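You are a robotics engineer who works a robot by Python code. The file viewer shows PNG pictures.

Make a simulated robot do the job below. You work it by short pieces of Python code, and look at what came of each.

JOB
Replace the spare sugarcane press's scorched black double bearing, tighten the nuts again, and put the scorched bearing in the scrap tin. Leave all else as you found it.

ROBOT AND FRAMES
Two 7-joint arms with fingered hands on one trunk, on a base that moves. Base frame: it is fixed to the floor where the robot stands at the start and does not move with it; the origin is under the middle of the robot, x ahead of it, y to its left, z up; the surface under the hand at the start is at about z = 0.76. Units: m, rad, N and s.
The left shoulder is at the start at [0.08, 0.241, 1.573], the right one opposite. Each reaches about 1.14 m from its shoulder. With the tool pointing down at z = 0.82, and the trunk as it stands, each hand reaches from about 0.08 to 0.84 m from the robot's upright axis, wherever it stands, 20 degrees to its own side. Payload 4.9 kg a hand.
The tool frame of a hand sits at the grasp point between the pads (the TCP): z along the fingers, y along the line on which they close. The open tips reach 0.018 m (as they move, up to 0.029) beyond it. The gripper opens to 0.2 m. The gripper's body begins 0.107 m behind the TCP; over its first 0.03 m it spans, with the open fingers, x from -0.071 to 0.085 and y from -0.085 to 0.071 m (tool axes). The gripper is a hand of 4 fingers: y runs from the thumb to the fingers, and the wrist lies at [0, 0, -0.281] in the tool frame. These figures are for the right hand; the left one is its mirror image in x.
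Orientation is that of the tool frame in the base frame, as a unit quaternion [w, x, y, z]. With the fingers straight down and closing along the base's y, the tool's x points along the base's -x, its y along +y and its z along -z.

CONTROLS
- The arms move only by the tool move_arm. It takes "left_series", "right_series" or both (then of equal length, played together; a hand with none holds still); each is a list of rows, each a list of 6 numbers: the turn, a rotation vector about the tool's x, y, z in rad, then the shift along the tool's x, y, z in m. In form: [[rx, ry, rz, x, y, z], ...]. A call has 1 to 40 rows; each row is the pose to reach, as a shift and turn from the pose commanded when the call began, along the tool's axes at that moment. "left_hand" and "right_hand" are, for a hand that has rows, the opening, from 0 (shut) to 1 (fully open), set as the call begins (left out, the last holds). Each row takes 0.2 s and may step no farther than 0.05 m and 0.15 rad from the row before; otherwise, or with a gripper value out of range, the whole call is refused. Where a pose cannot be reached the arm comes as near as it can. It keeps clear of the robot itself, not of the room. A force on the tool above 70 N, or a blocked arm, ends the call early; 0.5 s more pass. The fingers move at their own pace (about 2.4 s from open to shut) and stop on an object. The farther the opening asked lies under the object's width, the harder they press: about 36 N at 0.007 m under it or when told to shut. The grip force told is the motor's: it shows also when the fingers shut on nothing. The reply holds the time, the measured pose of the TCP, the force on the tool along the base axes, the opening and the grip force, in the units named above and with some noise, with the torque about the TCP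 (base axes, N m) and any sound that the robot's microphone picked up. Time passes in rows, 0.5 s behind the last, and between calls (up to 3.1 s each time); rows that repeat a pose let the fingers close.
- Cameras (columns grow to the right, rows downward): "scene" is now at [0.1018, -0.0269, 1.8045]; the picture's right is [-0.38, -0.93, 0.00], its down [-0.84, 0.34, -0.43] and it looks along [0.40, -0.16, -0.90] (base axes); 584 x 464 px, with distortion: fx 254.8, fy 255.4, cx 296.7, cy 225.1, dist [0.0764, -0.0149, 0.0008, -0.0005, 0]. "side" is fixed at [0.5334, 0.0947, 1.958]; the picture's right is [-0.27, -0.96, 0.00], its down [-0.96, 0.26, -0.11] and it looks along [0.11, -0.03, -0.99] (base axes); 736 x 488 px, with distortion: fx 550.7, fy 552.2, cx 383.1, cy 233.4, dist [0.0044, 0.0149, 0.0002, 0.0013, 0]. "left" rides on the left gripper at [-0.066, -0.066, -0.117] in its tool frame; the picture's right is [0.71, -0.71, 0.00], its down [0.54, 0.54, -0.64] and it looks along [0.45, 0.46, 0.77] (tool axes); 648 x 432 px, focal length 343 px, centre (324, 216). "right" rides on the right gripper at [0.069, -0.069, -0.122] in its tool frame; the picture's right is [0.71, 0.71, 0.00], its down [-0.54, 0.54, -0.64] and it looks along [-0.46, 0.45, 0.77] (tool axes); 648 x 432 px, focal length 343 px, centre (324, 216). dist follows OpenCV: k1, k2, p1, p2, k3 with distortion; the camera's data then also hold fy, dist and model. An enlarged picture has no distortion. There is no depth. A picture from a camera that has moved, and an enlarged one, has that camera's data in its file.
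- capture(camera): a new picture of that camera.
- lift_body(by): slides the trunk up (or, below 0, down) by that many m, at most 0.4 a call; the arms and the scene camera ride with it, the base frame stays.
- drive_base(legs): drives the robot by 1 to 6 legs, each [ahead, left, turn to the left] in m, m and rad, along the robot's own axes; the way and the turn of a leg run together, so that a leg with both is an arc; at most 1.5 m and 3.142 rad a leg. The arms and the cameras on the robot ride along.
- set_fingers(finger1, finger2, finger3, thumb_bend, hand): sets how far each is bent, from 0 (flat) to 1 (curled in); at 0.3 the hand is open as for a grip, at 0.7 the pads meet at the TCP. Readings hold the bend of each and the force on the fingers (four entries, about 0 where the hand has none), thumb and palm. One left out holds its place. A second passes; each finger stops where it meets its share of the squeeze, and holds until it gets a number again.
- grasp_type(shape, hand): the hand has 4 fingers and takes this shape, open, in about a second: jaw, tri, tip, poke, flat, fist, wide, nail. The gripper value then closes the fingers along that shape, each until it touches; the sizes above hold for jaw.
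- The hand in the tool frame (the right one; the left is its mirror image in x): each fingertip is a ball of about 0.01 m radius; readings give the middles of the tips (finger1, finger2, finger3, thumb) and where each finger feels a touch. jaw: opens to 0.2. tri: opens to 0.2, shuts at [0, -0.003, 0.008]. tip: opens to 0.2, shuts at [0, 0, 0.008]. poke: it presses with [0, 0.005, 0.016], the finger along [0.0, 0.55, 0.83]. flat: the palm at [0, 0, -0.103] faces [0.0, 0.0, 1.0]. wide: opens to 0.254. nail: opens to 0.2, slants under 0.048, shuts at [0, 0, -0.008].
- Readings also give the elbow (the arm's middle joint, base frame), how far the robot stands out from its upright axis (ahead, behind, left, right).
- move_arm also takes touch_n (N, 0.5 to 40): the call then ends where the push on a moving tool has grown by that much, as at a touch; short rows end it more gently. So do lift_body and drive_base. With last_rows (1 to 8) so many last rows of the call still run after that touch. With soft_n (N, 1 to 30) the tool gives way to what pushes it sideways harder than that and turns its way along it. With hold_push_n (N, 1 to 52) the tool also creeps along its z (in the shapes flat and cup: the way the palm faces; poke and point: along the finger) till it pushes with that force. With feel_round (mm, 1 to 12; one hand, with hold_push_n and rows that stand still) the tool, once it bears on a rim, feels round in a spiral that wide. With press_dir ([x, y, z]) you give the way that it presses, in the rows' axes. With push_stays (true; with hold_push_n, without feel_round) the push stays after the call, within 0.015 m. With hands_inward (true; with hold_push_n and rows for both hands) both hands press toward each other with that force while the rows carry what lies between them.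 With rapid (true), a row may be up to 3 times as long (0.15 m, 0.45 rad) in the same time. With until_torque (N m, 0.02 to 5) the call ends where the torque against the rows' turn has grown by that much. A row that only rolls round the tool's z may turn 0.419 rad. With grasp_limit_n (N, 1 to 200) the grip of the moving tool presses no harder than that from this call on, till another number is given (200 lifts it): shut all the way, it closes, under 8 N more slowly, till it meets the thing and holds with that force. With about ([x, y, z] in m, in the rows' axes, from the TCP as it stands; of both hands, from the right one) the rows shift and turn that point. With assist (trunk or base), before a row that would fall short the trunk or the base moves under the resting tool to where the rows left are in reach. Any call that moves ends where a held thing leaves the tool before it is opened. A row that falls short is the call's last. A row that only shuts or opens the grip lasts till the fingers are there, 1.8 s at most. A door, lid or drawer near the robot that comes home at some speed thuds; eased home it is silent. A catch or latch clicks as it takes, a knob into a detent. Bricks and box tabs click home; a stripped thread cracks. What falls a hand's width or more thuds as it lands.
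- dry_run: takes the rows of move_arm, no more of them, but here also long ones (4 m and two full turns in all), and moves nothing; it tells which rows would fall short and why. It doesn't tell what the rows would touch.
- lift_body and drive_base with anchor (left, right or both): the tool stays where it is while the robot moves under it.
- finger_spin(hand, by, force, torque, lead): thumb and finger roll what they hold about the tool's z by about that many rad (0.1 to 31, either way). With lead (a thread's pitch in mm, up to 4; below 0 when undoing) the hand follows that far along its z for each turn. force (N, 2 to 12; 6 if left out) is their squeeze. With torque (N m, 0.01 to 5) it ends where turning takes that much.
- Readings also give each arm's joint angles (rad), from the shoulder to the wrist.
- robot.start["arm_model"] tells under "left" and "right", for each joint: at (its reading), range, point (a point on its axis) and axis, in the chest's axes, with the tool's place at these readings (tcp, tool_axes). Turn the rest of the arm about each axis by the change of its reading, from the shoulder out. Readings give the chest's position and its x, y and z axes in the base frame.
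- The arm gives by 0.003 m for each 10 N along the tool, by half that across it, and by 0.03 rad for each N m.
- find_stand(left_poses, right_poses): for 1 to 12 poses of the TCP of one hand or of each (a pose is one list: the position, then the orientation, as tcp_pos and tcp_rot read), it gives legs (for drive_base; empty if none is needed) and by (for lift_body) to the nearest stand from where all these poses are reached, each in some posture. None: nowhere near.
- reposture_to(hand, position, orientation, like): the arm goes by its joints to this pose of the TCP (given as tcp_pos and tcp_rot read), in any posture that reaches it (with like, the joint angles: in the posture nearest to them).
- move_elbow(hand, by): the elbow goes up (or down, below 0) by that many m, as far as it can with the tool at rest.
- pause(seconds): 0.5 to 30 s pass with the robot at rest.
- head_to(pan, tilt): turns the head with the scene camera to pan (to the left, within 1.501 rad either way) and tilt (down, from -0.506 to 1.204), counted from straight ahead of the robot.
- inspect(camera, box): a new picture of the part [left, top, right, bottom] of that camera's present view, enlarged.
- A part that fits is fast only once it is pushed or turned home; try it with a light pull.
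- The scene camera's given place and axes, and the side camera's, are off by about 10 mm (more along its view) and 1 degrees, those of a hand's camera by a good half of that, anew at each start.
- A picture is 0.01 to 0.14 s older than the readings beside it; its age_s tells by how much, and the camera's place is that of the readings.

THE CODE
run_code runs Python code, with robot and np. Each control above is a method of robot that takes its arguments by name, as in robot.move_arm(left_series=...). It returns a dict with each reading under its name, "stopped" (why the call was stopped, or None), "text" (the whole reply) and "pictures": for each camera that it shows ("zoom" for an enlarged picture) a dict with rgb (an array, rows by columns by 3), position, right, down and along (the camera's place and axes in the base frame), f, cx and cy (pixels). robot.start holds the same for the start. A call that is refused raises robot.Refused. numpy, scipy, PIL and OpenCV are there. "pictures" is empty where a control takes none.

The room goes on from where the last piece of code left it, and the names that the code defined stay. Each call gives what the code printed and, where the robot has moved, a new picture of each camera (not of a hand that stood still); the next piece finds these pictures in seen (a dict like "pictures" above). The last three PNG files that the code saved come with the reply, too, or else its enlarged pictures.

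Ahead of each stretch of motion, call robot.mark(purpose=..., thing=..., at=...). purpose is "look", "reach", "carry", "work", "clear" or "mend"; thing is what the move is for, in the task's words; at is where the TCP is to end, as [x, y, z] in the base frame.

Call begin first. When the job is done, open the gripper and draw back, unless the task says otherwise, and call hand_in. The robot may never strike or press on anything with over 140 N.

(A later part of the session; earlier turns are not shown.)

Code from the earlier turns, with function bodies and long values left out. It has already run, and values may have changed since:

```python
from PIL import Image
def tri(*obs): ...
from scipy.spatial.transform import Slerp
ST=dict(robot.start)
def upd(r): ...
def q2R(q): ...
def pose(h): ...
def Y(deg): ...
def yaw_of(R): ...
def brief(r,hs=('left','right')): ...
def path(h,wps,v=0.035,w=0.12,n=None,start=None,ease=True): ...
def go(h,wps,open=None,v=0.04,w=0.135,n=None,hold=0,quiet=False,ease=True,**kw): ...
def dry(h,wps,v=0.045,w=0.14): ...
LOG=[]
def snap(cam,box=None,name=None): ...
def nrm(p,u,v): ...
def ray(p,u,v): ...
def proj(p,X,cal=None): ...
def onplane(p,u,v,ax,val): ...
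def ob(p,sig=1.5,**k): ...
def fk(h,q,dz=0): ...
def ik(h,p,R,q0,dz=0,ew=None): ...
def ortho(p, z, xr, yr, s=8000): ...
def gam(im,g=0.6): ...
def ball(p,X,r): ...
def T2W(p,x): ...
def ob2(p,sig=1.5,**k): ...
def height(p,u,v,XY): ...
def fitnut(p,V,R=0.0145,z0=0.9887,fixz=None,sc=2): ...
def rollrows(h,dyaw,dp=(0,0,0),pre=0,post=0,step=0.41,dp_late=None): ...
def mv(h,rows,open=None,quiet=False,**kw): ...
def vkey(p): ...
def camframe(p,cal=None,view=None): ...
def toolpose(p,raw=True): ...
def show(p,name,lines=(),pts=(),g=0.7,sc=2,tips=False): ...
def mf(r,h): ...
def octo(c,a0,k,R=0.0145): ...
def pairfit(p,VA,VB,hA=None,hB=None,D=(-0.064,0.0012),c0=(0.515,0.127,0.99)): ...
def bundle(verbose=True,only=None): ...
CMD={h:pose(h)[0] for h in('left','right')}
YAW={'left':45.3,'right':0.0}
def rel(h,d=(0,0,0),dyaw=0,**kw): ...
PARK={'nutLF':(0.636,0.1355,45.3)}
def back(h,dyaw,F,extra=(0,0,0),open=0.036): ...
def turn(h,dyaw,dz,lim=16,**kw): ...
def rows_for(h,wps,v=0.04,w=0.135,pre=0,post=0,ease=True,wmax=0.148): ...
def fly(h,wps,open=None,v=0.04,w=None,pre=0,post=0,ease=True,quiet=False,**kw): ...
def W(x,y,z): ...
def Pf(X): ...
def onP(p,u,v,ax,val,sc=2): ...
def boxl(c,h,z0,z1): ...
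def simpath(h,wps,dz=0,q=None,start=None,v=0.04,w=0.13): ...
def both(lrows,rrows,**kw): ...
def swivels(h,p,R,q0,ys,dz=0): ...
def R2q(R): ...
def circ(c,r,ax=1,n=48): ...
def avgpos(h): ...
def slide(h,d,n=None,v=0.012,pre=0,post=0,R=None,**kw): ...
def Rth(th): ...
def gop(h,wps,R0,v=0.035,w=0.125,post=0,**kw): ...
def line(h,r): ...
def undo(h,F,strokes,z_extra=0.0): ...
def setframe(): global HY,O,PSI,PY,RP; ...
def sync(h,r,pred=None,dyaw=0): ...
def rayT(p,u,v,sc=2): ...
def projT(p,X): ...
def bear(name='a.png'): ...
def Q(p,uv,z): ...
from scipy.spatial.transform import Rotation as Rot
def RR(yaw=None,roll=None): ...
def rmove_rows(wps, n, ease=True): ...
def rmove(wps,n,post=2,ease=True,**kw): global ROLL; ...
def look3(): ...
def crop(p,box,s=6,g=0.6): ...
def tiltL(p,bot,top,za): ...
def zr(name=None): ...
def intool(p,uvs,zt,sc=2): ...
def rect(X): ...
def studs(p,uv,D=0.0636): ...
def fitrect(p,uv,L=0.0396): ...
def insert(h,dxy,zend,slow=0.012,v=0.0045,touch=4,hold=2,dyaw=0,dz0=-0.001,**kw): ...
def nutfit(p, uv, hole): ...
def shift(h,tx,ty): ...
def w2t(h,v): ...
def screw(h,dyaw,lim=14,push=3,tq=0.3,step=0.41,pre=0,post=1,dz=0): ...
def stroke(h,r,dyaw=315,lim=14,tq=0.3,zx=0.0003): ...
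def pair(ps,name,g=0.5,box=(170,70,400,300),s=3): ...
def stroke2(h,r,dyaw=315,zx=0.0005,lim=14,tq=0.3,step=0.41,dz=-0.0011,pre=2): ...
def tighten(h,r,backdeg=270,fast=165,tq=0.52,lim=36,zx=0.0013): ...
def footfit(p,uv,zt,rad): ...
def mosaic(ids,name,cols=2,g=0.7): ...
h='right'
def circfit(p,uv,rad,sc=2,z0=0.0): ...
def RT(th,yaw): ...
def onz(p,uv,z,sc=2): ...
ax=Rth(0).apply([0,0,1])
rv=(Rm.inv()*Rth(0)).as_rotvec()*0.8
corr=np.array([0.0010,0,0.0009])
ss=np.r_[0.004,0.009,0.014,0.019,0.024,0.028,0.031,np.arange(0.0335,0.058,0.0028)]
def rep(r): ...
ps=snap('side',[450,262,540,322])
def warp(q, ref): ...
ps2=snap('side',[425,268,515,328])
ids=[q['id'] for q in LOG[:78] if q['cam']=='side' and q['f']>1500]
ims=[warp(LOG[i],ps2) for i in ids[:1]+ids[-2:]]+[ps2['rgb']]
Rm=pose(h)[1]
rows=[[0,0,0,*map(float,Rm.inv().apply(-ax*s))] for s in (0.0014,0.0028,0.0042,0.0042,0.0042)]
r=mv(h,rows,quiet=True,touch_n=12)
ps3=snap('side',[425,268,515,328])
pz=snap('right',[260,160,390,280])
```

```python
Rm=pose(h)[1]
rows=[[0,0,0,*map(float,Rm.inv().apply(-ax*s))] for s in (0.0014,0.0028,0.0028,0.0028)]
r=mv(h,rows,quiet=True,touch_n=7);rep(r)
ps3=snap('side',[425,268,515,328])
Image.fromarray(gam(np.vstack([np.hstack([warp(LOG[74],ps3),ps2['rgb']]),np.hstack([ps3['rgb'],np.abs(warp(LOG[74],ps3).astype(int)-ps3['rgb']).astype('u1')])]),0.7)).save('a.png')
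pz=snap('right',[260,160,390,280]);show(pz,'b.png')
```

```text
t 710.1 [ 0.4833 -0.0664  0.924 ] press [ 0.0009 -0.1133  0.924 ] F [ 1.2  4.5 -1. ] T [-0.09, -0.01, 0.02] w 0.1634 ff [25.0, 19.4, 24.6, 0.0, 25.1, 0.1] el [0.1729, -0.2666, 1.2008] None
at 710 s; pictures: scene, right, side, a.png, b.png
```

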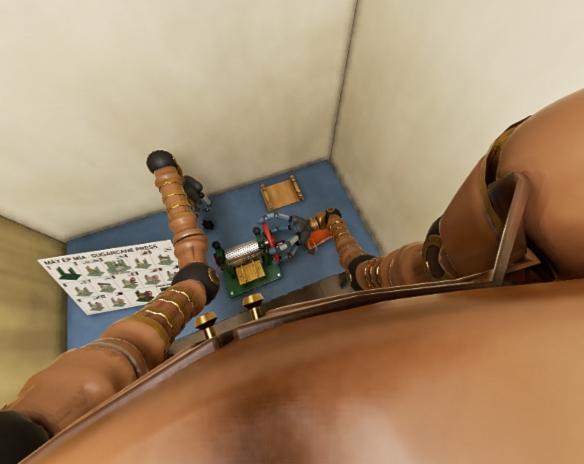

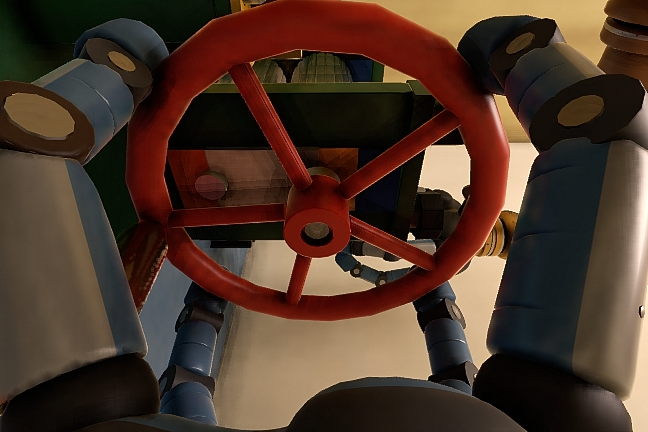

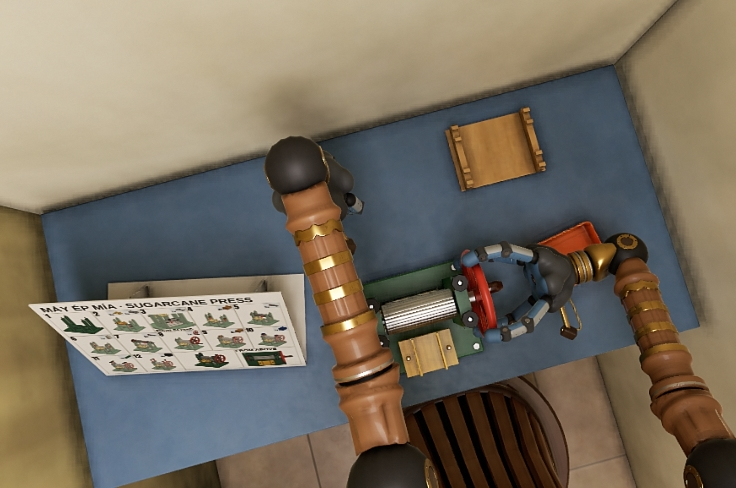

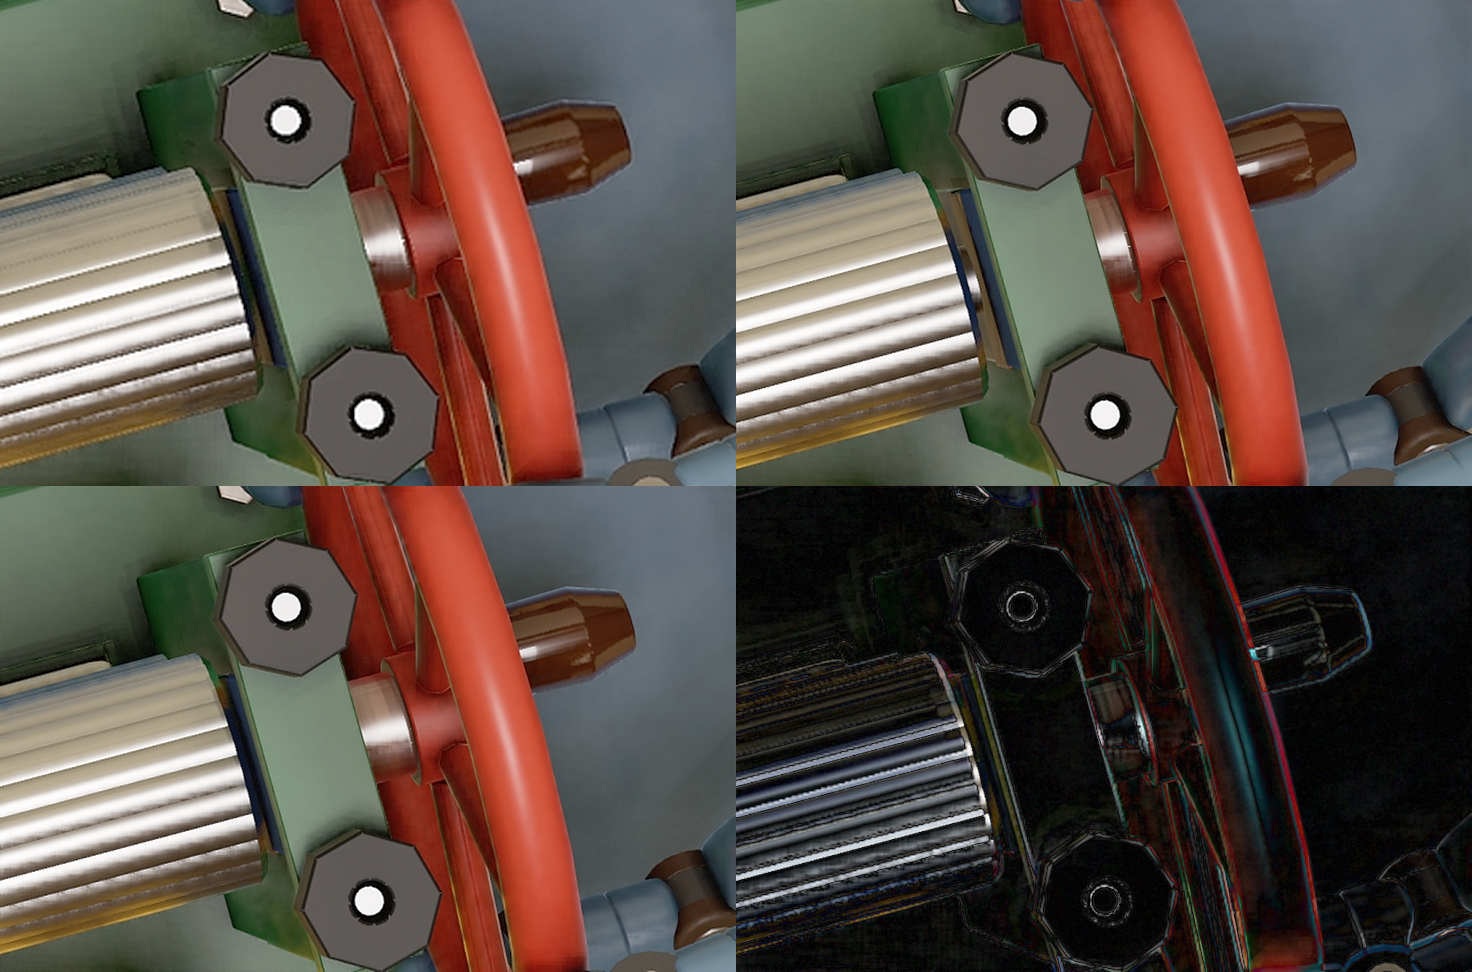

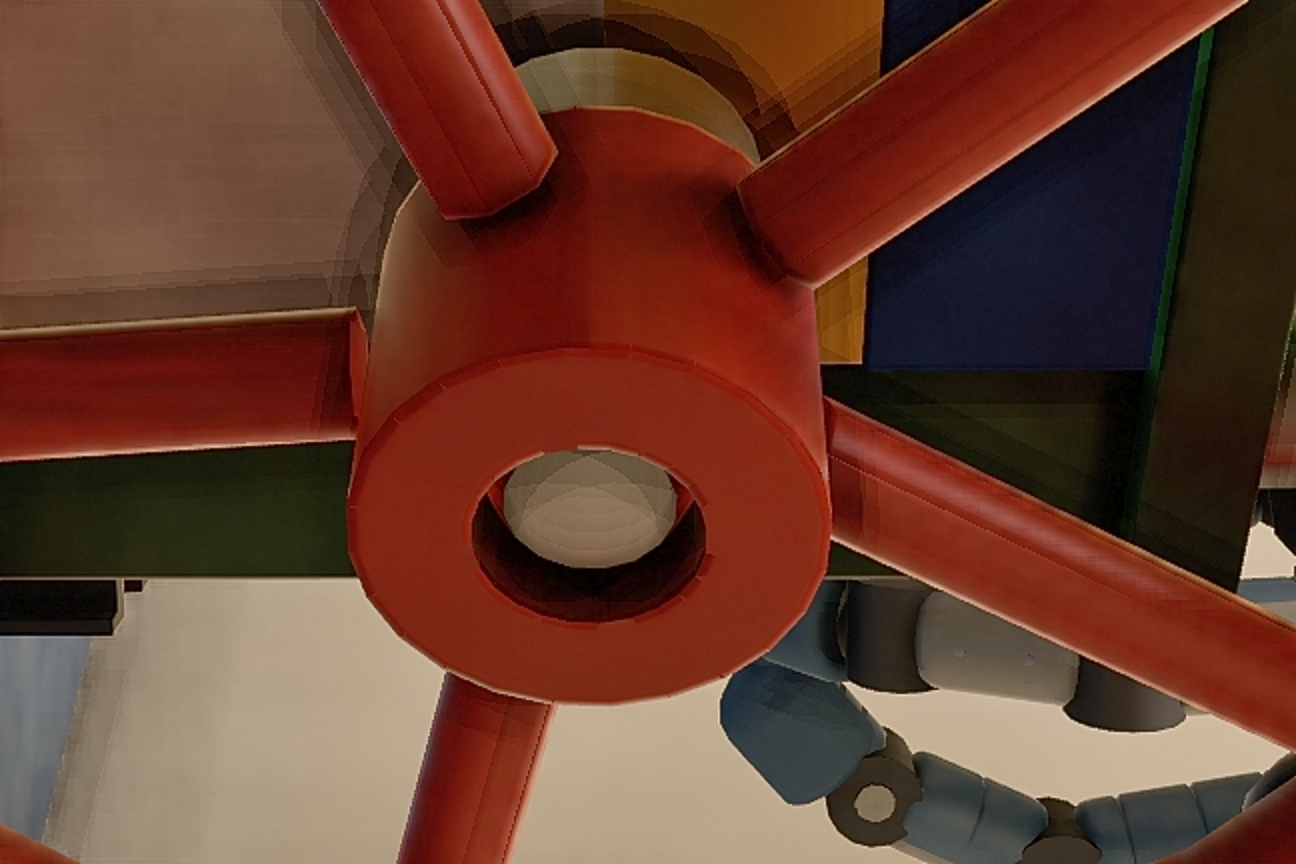

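```python
print([(k,v) for k,v in ST.items() if 'stand' in k])
P0=avgpos(h);R0=Rth(0)
wA=[(P0+[0,-0.012,0],Rth(0)),([0.483,-0.11,0.926],Rth(4)),([0.48,-0.165,0.942],Rth(25))]
wB=[([0.44,-0.25,0.97],Rth(58)),([0.35,-0.335,1.0],Rth(83)),([0.26,-0.375,1.0],Rth(90))]
q=np.array(ST['right_joint angles']);Pp,Rp=pose('right')
for Pw,Rw in wA+wB:
    sl=Slerp([0,1],Rot.concatenate([Rp,Rw]))
    for t in np.linspace(0,1,6)[1:]:
        q,e,el=ik('right',Pp+(np.array(Pw)-Pp)*t,sl(t),q,0)
    Pp,Rp=np.array(Pw),Rw
    print('  ',np.round(Pw,3),q.round(2),'e %.3f'%e,el.round(3),'wrist',fk('right',q)[2][5].round(3))
rows=path(h,wA+wB,0.035,0.12,start=(P0,R0));print(len(rows),robot.dry_run(right_series=rows)['text'])
print('left',avgpos('left'),PARK['scorched'])
for dz in (-0.07,-0.10,-0.12):
    q=np.array(ST['left_joint angles']);Pp,Rp=pose('left');Pp=Pp+[0,0,dz];print(dz)
    for Pw,yw in [([0.7255,0.1665,0.8115],-117),([0.715,0.15,0.88],-117),([0.665,-0.03,0.90],-110),([0.59,-0.22,0.89],-95),([0.5,-0.289,0.87],-82),([0.5,-0.289,0.812],-82)]:
        Rw=Y(yw);sl=Slerp([0,1],Rot.concatenate([Rp,Rw]))
        for t in np.linspace(0,1,6)[1:]:
            q,e,el=ik('left',Pp+(np.array(Pw)-Pp)*t,sl(t),q,dz)
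        Pp,Rp=np.array(Pw),Rw
        print('  ',Pw,q.round(2),'e %.3f'%e,el.round(3))
```

```text
[('stands out', [0.797, 0.3, 0.346, 0.393])]
   [ 0.483 -0.078  0.924] [ 0.34  0.15 -0.08  0.78  1.43 -1.78 -1.43] e 0.000 [ 0.183 -0.276  1.201] wrist [ 0.48  -0.359  0.924]
   [ 0.483 -0.11   0.926] [ 0.4   0.13 -0.06  0.89  1.34 -1.81 -1.38] e 0.000 [ 0.171 -0.278  1.199] wrist [ 0.48  -0.39   0.946]
   [ 0.48  -0.165  0.942] [ 0.45 -0.   -0.03  1.35  1.04 -1.83 -1.17] e 0.000 [ 0.117 -0.259  1.19 ] wrist [ 0.477 -0.419  1.061]
   [ 0.44 -0.25  0.97] [ 0.42 -0.14 -0.01  1.86  0.54 -1.91 -1.05] e 0.000 [ 0.059 -0.233  1.189] wrist [ 0.438 -0.399  1.208]
   [ 0.35  -0.335  1.   ] [ 0.36 -0.34  0.06  2.2   0.14 -1.9  -1.15] e 0.000 [-0.024 -0.207  1.201] wrist [ 0.35  -0.369  1.279]
   [ 0.26  -0.375  1.   ] [ 0.36 -0.53  0.16  2.32  0.08 -1.79 -1.26] e 0.000 [-0.103 -0.18   1.231] wrist [ 0.26  -0.375  1.281]
17 every row is in reach
right fingertips at the last pose, as now bent (base frame): [[0.195, -0.314, 0.991], [0.324, -0.316, 0.991], [0.323, -0.445, 0.991], [0.192, -0.446, 0.991]]
left [0.7179 0.1621 0.9599] (0.72533582345915, 0.16682814286947273, 0.811528844858231, -117.06943772437516)
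-0.07
   [0.7255, 0.1665, 0.8115] [-0.41  0.54  0.57  0.93 -0.29 -1.4  -0.52] e 0.000 [0.325 0.158 1.2  ]
   [0.715, 0.15, 0.88] [-0.49  0.49  0.57  1.19 -0.26 -1.6  -0.51] e 0.000 [0.301 0.146 1.188]
   [0.665, -0.03, 0.9] [-0.78  0.49  0.55  1.22 -0.25 -1.65 -0.09] e 0.000 [0.267 0.086 1.189]
   [0.59, -0.22, 0.89] [-1.02  0.61  0.55  1.01 -0.3  -1.55  0.47] e 0.000 [0.247 0.009 1.22 ]
   [0.5, -0.289, 0.87] [-1.2   0.59  0.59  1.01 -0.31 -1.51  0.86] e 0.000 [ 0.2   -0.01   1.213]
   [0.5, -0.289, 0.812] [-1.15  0.62  0.58  0.79 -0.33 -1.34  0.88] e 0.000 [ 0.218 -0.014  1.223]
-0.1
   [0.7255, 0.1665, 0.8115] [-0.43  0.52  0.58  1.04 -0.27 -1.49 -0.53] e 0.000 [0.317 0.154 1.166]
   [0.715, 0.15, 0.88] [-0.5   0.49  0.57  1.26 -0.26 -1.67 -0.51] e 0.000 [0.3   0.143 1.158]
   [0.665, -0.03, 0.9] [-0.79  0.49  0.55  1.29 -0.25 -1.72 -0.1 ] e 0.000 [0.266 0.083 1.16 ]
   [0.59, -0.22, 0.89] [-1.03  0.61  0.55  1.09 -0.3  -1.62  0.46] e 0.000 [0.243 0.007 1.19 ]
   [0.5, -0.289, 0.87] [-1.22  0.58  0.59  1.09 -0.31 -1.59  0.85] e 0.000 [ 0.194 -0.01   1.182]
   [0.5, -0.289, 0.812] [-1.18  0.6   0.59  0.91 -0.32 -1.44  0.87] e 0.000 [ 0.207 -0.011  1.187]
-0.12
   [0.7255, 0.1665, 0.8115] [-0.45  0.51  0.58  1.1  -0.27 -1.54 -0.53] e 0.000 [0.314 0.152 1.144]
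   [0.715, 0.15, 0.88] [-0.51  0.49  0.57  1.3  -0.26 -1.72 -0.52] e 0.000 [0.301 0.142 1.139]
   [0.665, -0.03, 0.9] [-0.79  0.5   0.55  1.33 -0.26 -1.76 -0.1 ] e 0.000 [0.267 0.081 1.141]
   [0.59, -0.22, 0.89] [-1.04  0.61  0.55  1.14 -0.31 -1.67  0.46] e 0.000 [0.241 0.005 1.17 ]
   [0.5, -0.289, 0.87] [-1.23  0.58  0.59  1.14 -0.31 -1.64  0.84] e 0.000 [ 0.192 -0.011  1.162]
   [0.5, -0.289, 0.812] [-1.2   0.59  0.59  0.98 -0.31 -1.49  0.86] e 0.000 [ 0.201 -0.01   1.164]
at 710 s; pictures: scene, side
```

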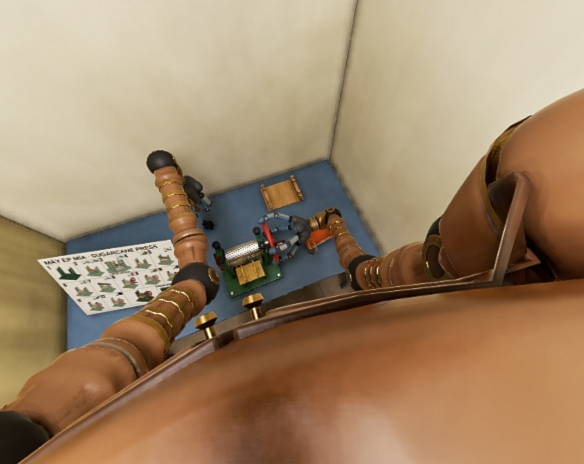

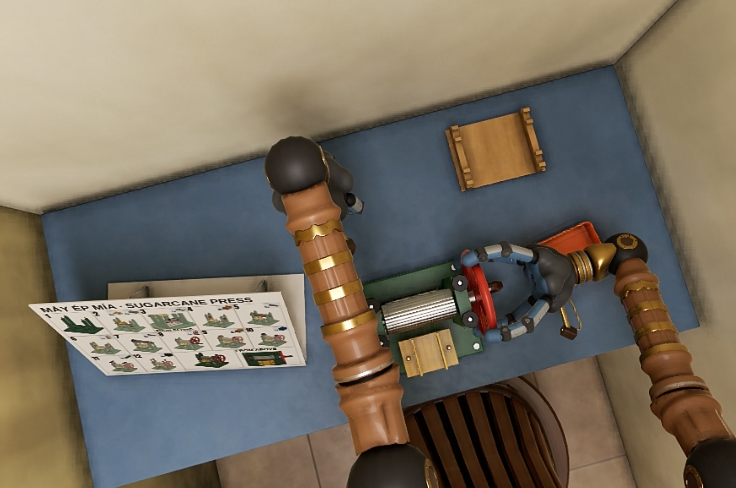

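```python
robot.mark(purpose='clear',thing='handwheel',at=[0.26,-0.375,1.0])
P0=avgpos(h)
rows=[[0.]*6]*3+path(h,wA,0.028,0.11,start=(P0,Rth(0)))
r=mv(h,rows,open=0.2,quiet=True);rep(r)
assert r['stopped'] is None and r['right_elbow'][1]>-0.36
pz=snap('right');show(pz,'a.png')
r=gop(h,wB,Rth(25),v=0.035,w=0.12,open=0.1)
YAW[h]=yaw_of(pose(h)[1]);CMD[h]=avgpos(h);print(YAW,CMD)
ps=snap('side',[350,220,620,400]);show(ps,'b.png')
pl=snap('left');show(pl,'c.png')
```

```text
t 714.5 [ 0.4816 -0.1665  0.9415] press [ 0.0003 -0.2133  0.9415] F [-0.2 -0.6  0.7] T [0.01, -0.02, -0.04] w 0.1999 ff [0.0, 0.0, 0.0, 0.0, 0.0, 0.0] el [0.117, -0.2568, 1.1898] None
t 721.0 right [ 0.3067 -0.3582  0.9986] z [ 0.008  0.055 -0.998] F [-0.3 -0.1  0.4] w 0.1003 el [-0.1029, -0.4687, 1.2975] [-0.799, -0.778, 0.71, 2.267, 0.529, -1.592, -0.497] stopped in row 13 (right hand): the arm was blocked; the commanded pose is now the measured one
{'left': np.float64(-117.50809492112163), 'right': np.float64(-45.73262523789857)} {'left': array([0.7194, 0.1647, 0.96  ]), 'right': array([ 0.3067, -0.3582,  0.9986])}
at 721 s; pictures: scene, right, side, a.png, b.png, c.png
```

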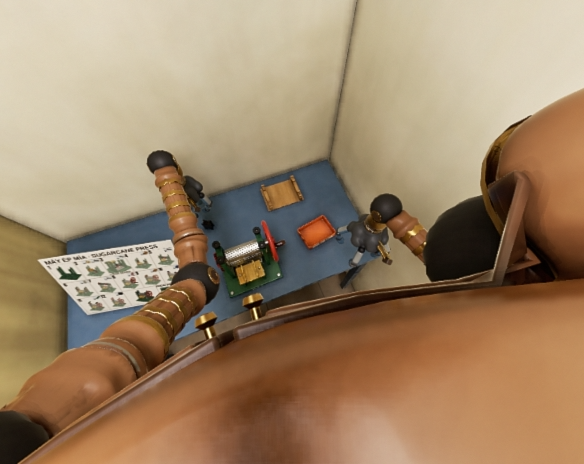

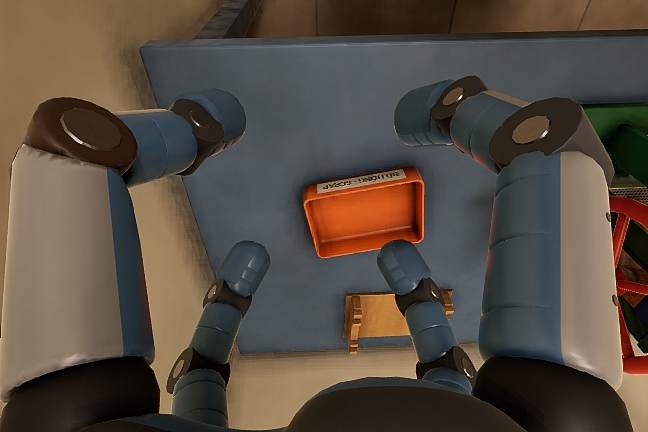

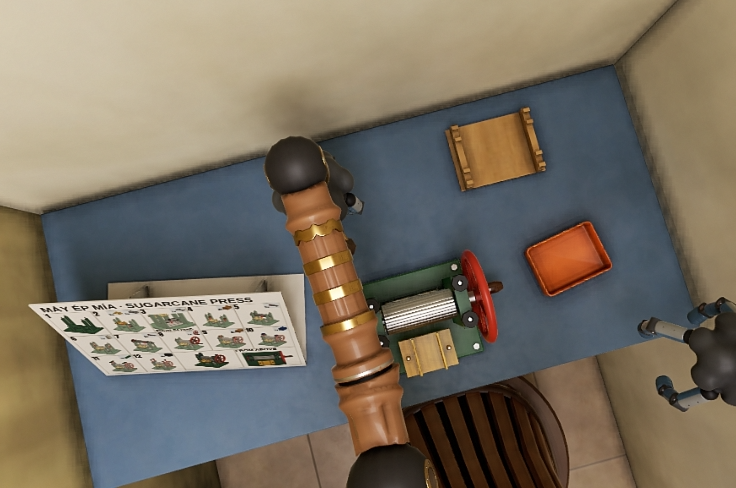

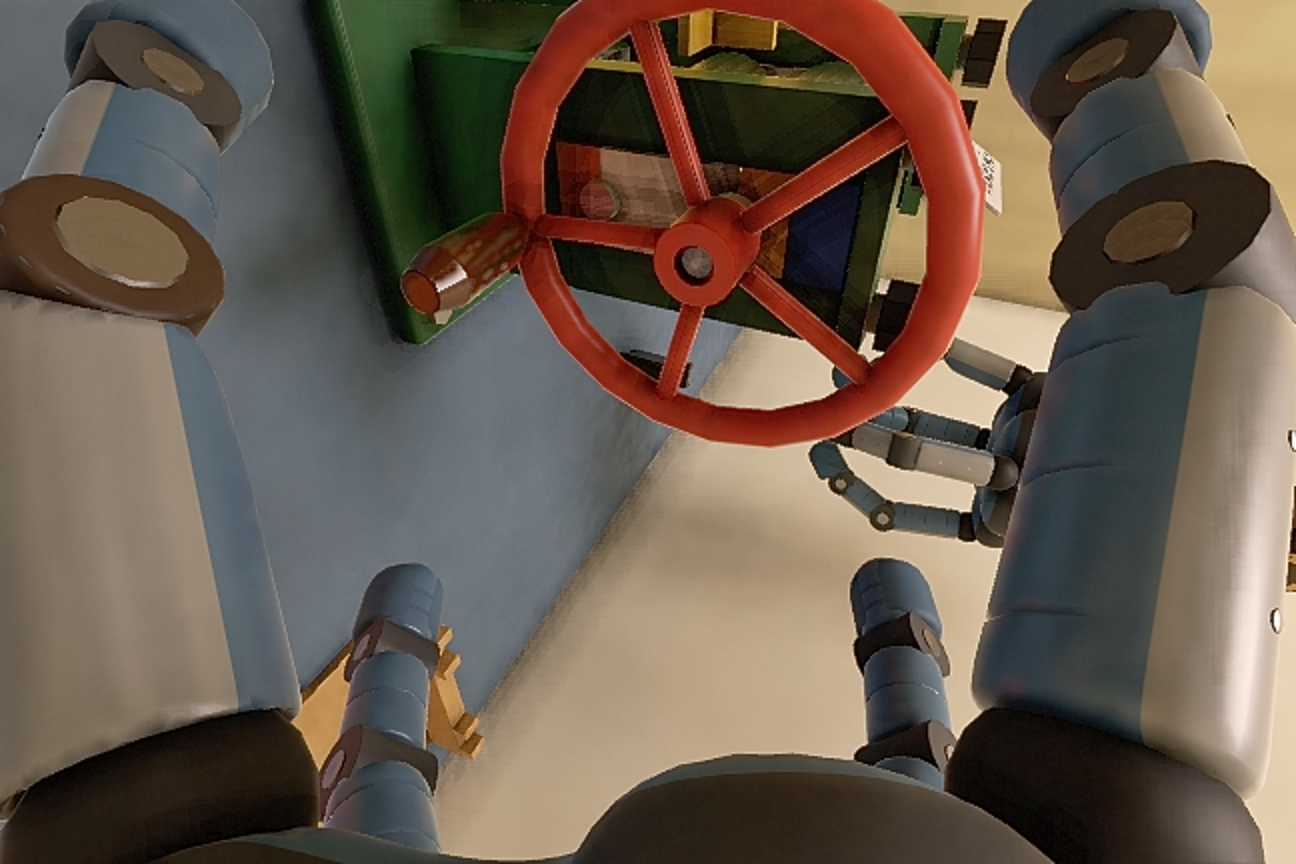

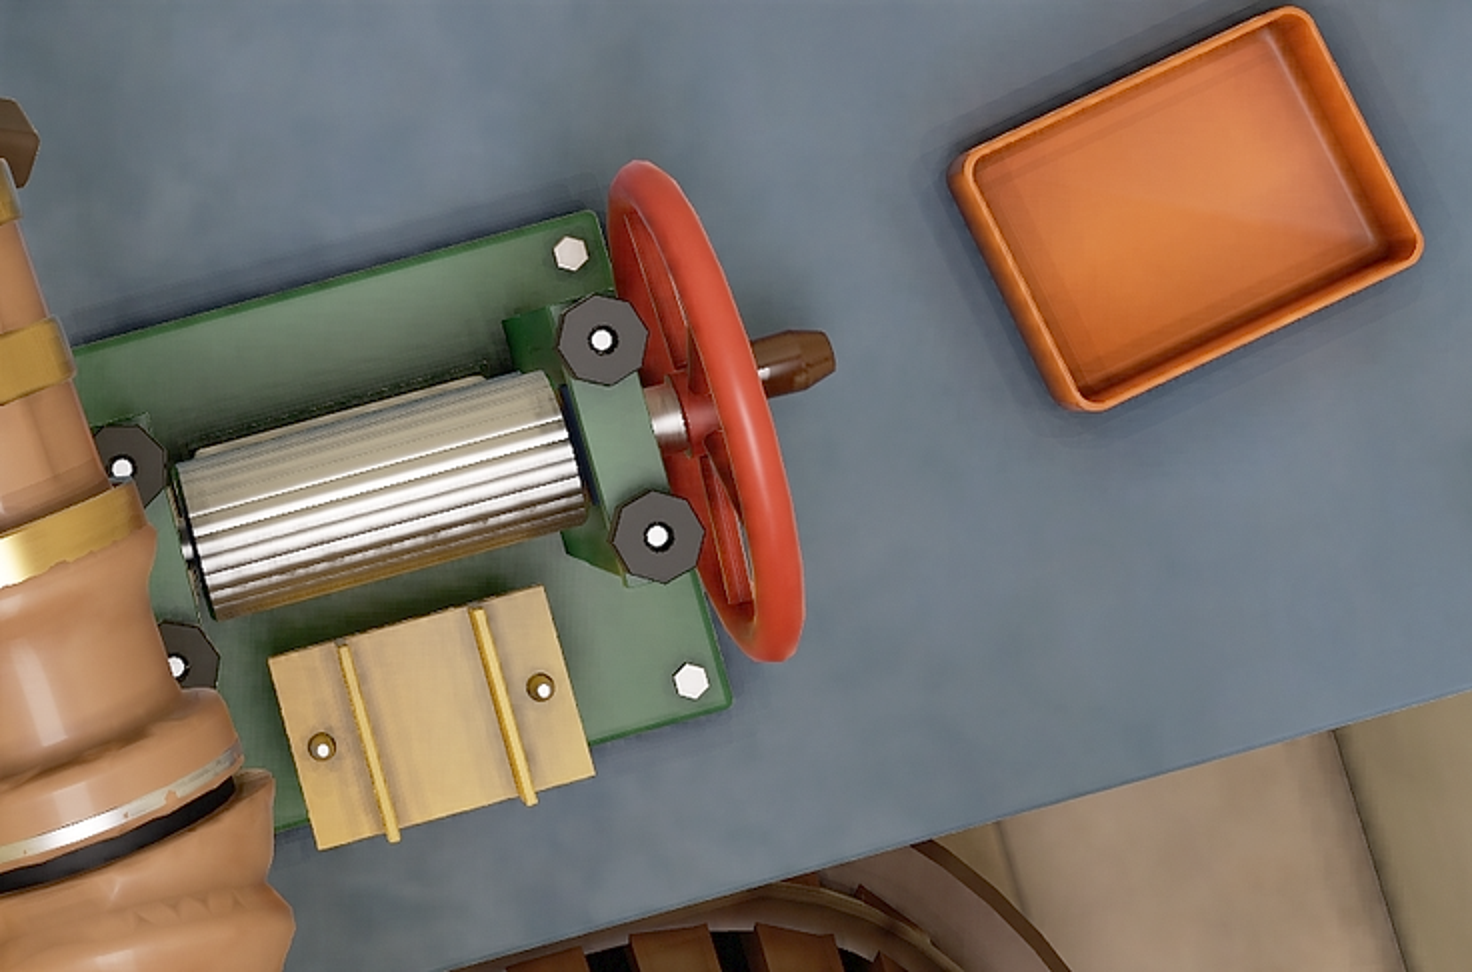

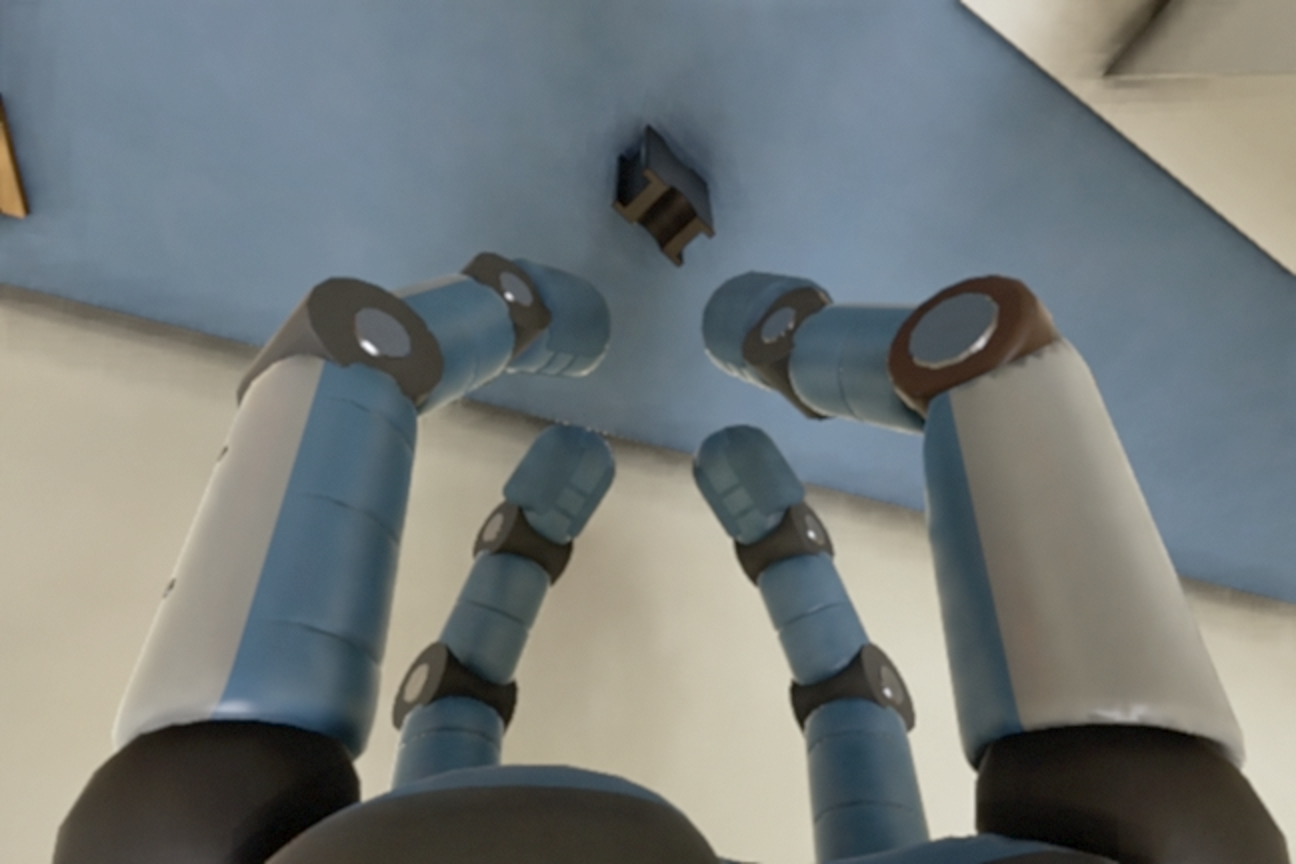

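```python
print(r['text'])
q=np.array(ST['right_joint angles']);Pp,Rp=pose('right')
for ew in (-0.47,-0.44,-0.40,-0.36,-0.32,-0.28,-0.24):
    q,e,el=ik('right',Pp,Rp,q,0,ew);print(ew,q.round(2),'e %.3f'%e,el.round(3))
```

```text
t: 721.0
left_tcp_pos: [0.7196, 0.1623, 0.9593]
left_tcp_rot: [0.002, 0.858, 0.513, -0.002]
left_force: [-0.4, 0.0, 0.4]
left_ft_torque: [-0.02, -0.02, 0.01]
left_width: 0.0398
left_grasp_force: 0.1
left_shape: jaw
left_bend: [0.62, 0.62, 0.62, 0.62]
left_finger forces: [0.1, 0.0, 0.0, 0.0, 0.0, 0.0]
left_fingertips: [[-0.029, 0.0003, 0.0088], [-0.0008, 0.0299, 0.008], [0.0295, 0.0001, 0.0073], [-0.0001, -0.0288, 0.0085]]
left_joint angles: [-0.482, 0.482, 0.576, 1.222, -0.248, -1.632, -0.548]
left_elbow: [0.3032, 0.1528, 1.2563]
right_tcp_pos: [0.3065, -0.359, 0.9989]
right_tcp_rot: [-0.007, 0.388, 0.921, 0.027]
right_force: [-0.3, -0.1, 0.4]
right_ft_torque: [-0.02, -0.05, 0.01]
right_width: 0.1003
right_grasp_force: 0.0
right_shape: jaw
right_bend: [0.5, 0.5, 0.5, 0.5]
right_finger forces: [0.0, 0.1, 0.0, 0.0, 0.0, 0.1]
right_fingertips: [[0.0588, 0.0005, 0.0081], [-0.0011, 0.0605, 0.0075], [-0.0597, 0.0008, 0.0076], [0.0, -0.0595, 0.0072]]
right_joint angles: [-0.799, -0.778, 0.71, 2.267, 0.529, -1.592, -0.497]
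right_elbow: [-0.1029, -0.4687, 1.2975]
right joints allow a turn about the tool's z of: [3.142, -2.967]
the right forearm leant on something, up to 27 N
trunk travel left (down, up): [-0.655, 0.185]
robot x, y, heading: [-0.0005, -0.0028, -0.002]
stands out: [0.796, 0.3, 0.347, 0.552]
chest position: [0.0049, 0.0007, 1.6369]
chest axes: [[1.0, -0.0004, -0.0029], [0.0004, 1.0, -0.0003], [0.0029, 0.0003, 1.0]]
head pan, tilt: [-0.389, 1.121]
stops so far: 2
stopped in row 13 (right hand): the arm was blocked; the commanded pose is now the measured one
-0.47 [-0.82 -0.77  0.73  2.25  0.53 -1.6  -0.49] e 0.000 [-0.099 -0.47   1.295]
-0.44 [-0.73 -0.72  0.71  2.25  0.5  -1.64 -0.57] e 0.000 [-0.105 -0.44   1.28 ]
-0.4 [-0.6  -0.65  0.67  2.25  0.44 -1.69 -0.67] e 0.000 [-0.109 -0.4    1.262]
-0.36 [-0.46 -0.59  0.61  2.25  0.39 -1.73 -0.77] e 0.000 [-0.109 -0.36   1.247]
-0.32 [-0.31 -0.54  0.53  2.25  0.33 -1.77 -0.87] e 0.000 [-0.105 -0.32   1.235]
-0.28 [-0.13 -0.49  0.43  2.25  0.26 -1.8  -0.97] e 0.000 [-0.096 -0.28   1.225]
-0.24 [ 0.07 -0.46  0.31  2.25  0.19 -1.83 -1.08] e 0.000 [-0.083 -0.24   1.218]
at 721 s; pictures: none, as the robot has not moved
```

```python
robot.mark(purpose='mend',thing='right elbow off the wall',at=[0.3067,-0.358,0.9986])
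r=upd(robot.move_elbow(hand='right',by=-0.06))
print([l for l in r['text'].split('\n') if not l.startswith(('left_','right_f','right_b','right_g','right_s'))])
```

```text
['t: 722.7', 'right_tcp_pos: [0.3054, -0.3588, 0.9983]', 'right_tcp_rot: [-0.007, 0.387, 0.921, 0.031]', 'right_width: 0.1003', 'right_joint angles: [-0.318, -0.559, 0.538, 2.265, 0.344, -1.758, -0.859]', 'right_elbow: [-0.1103, -0.3242, 1.2408]', 'the right forearm leant on something, up to 11 N', 'trunk travel left (down, up): [-0.655, 0.185]', 'robot x, y, heading: [-0.0005, -0.0028, -0.002]', 'stands out: [0.797, 0.3, 0.345, 0.443]', 'chest position: [0.0036, -0.0008, 1.6361]', 'chest axes: [[1.0, 0.0, -0.0026], [0.0, 1.0, 0.0006], [0.0026, -0.0006, 1.0]]', 'head pan, tilt: [-0.389, 1.121]', 'stops so far: 2']
at 723 s; pictures: scene, side
```

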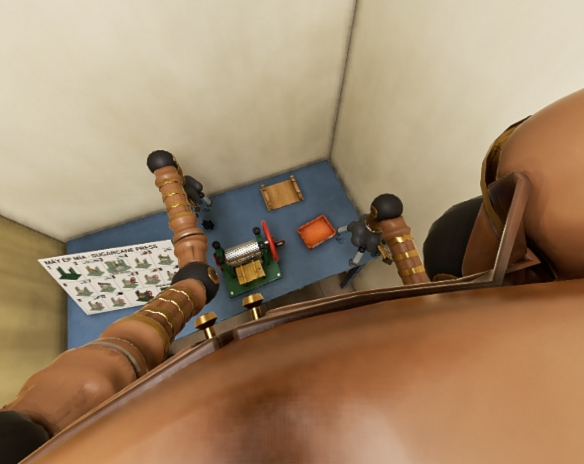

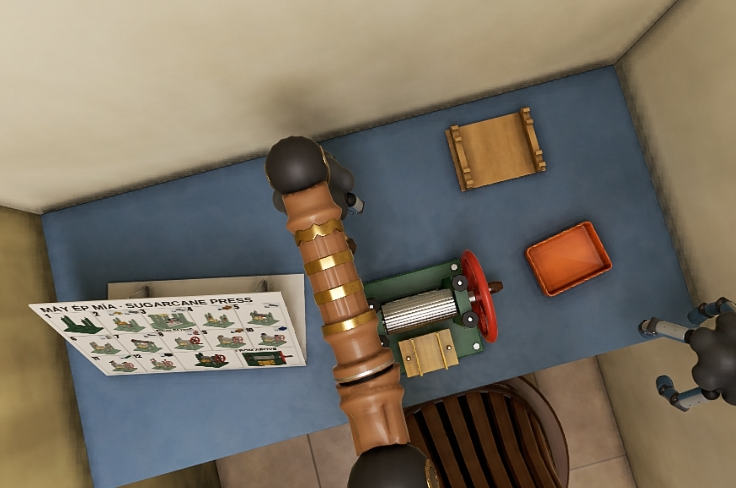

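```python
h='left'
robot.mark(purpose='reach',thing='scorched bearing',at=[0.7255,0.1665,0.8115])
r=upd(robot.lift_body(by=-0.09));print(r['stopped'],[l for l in r['text'].split('\n') if 'leant' in l or 'heard' in l or 'stands' in l],r['right_elbow'],r['chest position'])
sync('left',r);print(CMD['left'],YAW['left'])
p=snap('left',[260,80,410,200]);show(p,'a.png',g=0.5)
```

```text
None ['stands out: [0.796, 0.3, 0.345, 0.443]'] [-0.1105, -0.3252, 1.1455] [0.0043, -0.0007, 1.5469]
[0.7176 0.1603 0.8694] -117.70100405498678
at 724 s; pictures: scene, right, left, side, a.png
```

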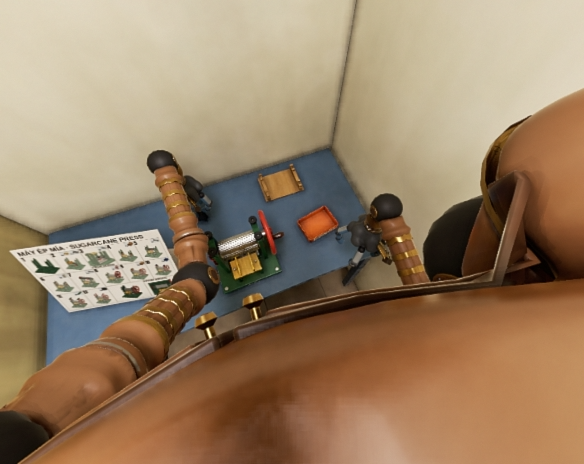

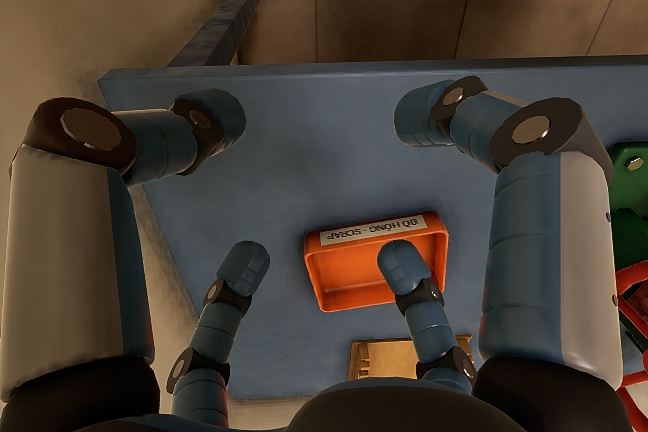

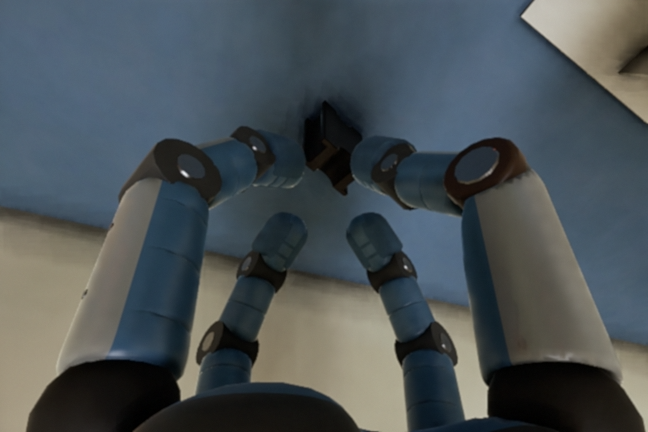

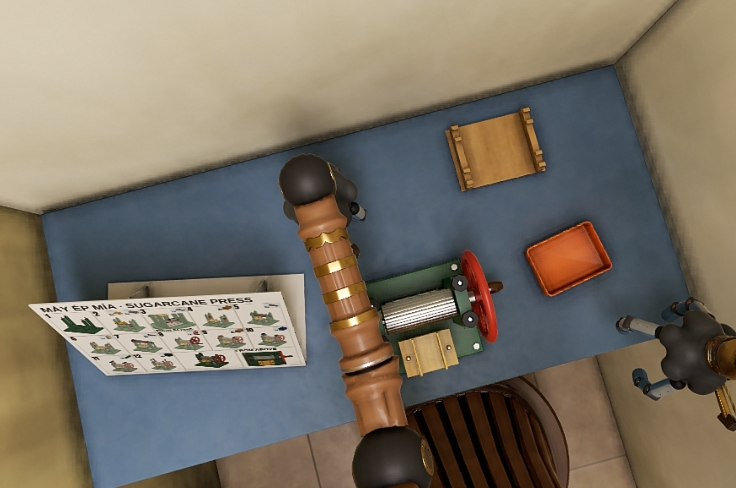

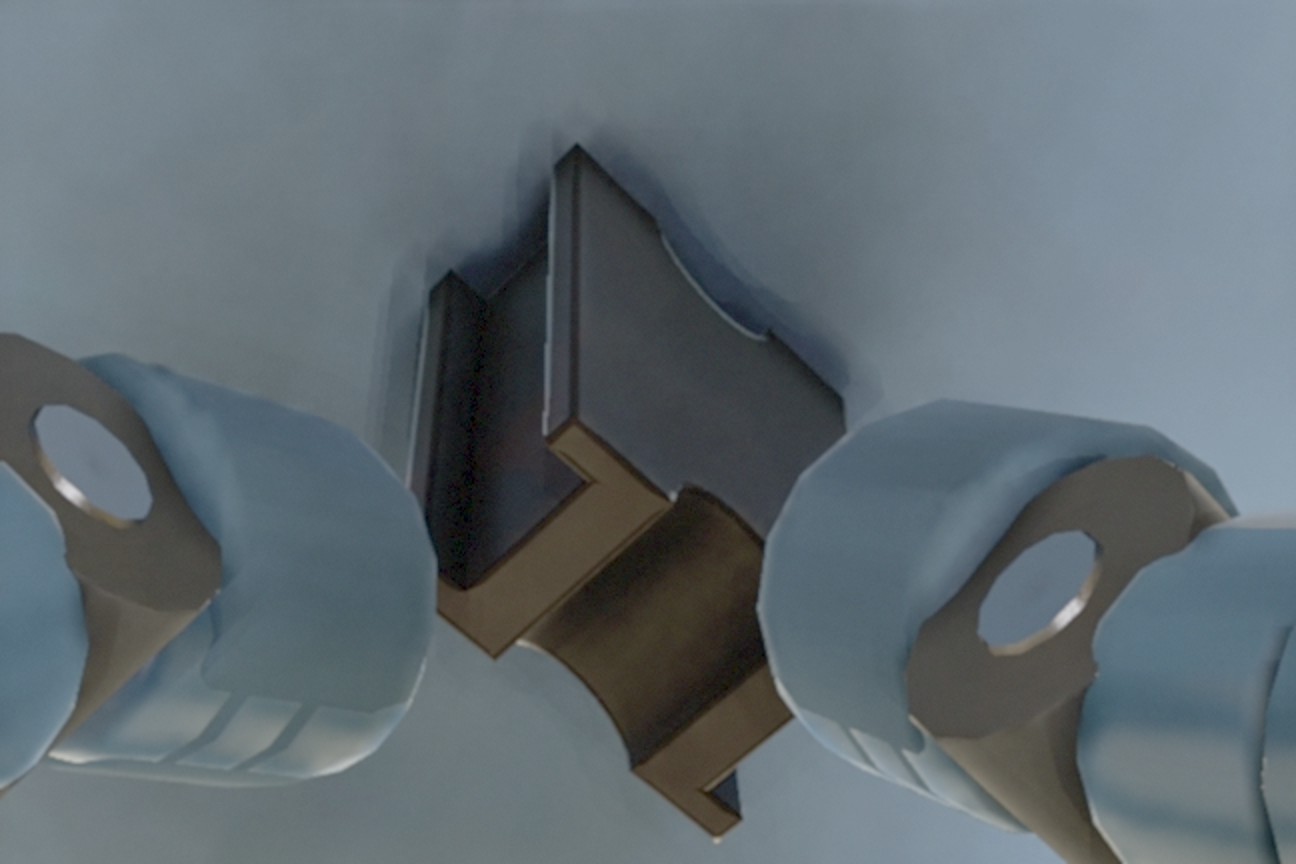

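```python
zt=CMD[h][2]-0.8195
X=intool(p,[(577,420),(716,838),(497,657),(670,497)],zt)*1000;print(X.round(1))
Xb=intool(p,[(577,145),(843,398)],CMD[h][2]-0.762)*1000;print(Xb.round(1))
cen=(X[0]+X[1])/2;print('centre',cen.round(1),'world',(CMD[h]+shift(h,cen[0]/1000,cen[1]/1000)).round(4),'edge angle',np.degrees(np.arctan2(*(Xb[1]-Xb[0])[[1,0]])))
ps=snap('side',[500,200,640,320]);show(ps,'a.png')
```

```text
[[-10.3  -8.2  49.9]
 [ 28.5  12.2  49.9]
 [  0.9  12.5  49.9]
 [ -0.   -8.7  49.9]]
[[ -9.8  -7.9 107.4]
 [ 29.1  -8.8 107.4]]
centre [ 9.1  2.  49.9] world [0.7236 0.1674 0.8694] edge angle -1.3531322320146906
at 724 s; pictures: a.png
```

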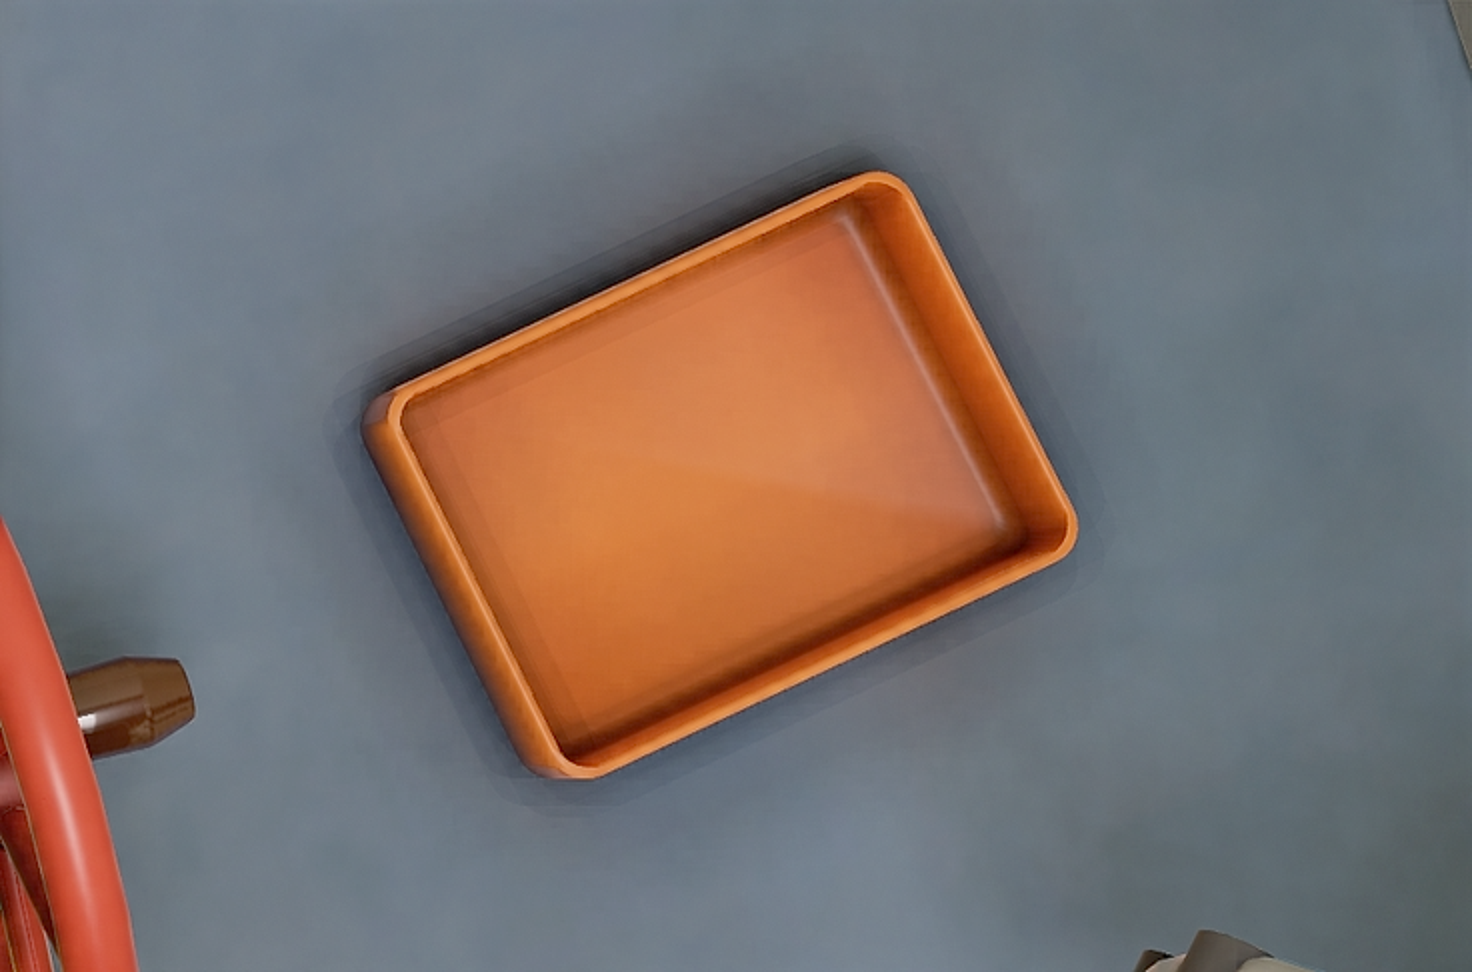

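```python
c=CMD[h]+shift(h,cen[0]/1000,cen[1]/1000-0.0005)
r=fly(h,[[c[0],c[1],0.85,YAW[h]+0.8],[c[0],c[1],0.8115,YAW[h]+1.0]],open=0.06,v=0.013)
assert r['stopped'] is None
r=mv(h,[[0.]*6]*4,open=0.0,grasp_limit_n=10,quiet=True);sync(h,r,CMD[h]);line(h,r)
p=snap('left',[230,130,420,290]);show(p,'a.png',g=0.5);print(p['tips'].round(4))
```

```text
t 726.8 left [0.7237 0.1682 0.8131] yaw -116.8 F [-1.2 -0.6 -1.1] T [-0.03, 0.01, -0.02] w 0.0597 ff [0.0, 0.0, 0.1, 0.1, 0.1, 0.0] | cmd [0.7233 0.1679 0.8121] el y 0.16 
t 729.4 left [0.7236 0.1681 0.813 ] yaw -116.9 F [0.  0.2 0.3] T [-0.02, -0.02, 0.01] w 0.0201 ff [10.8, 8.5, 11.2, 0.0, 8.5, 0.1] | cmd [0.7234 0.168  0.8124] el y 0.16 
[[-0.0251  0.0004  0.0079]
 [-0.0005  0.0167  0.0074]
 [ 0.0205  0.0008  0.0081]
 [ 0.0006 -0.0178  0.008 ]]
at 729 s; pictures: scene, left, side, a.png
```

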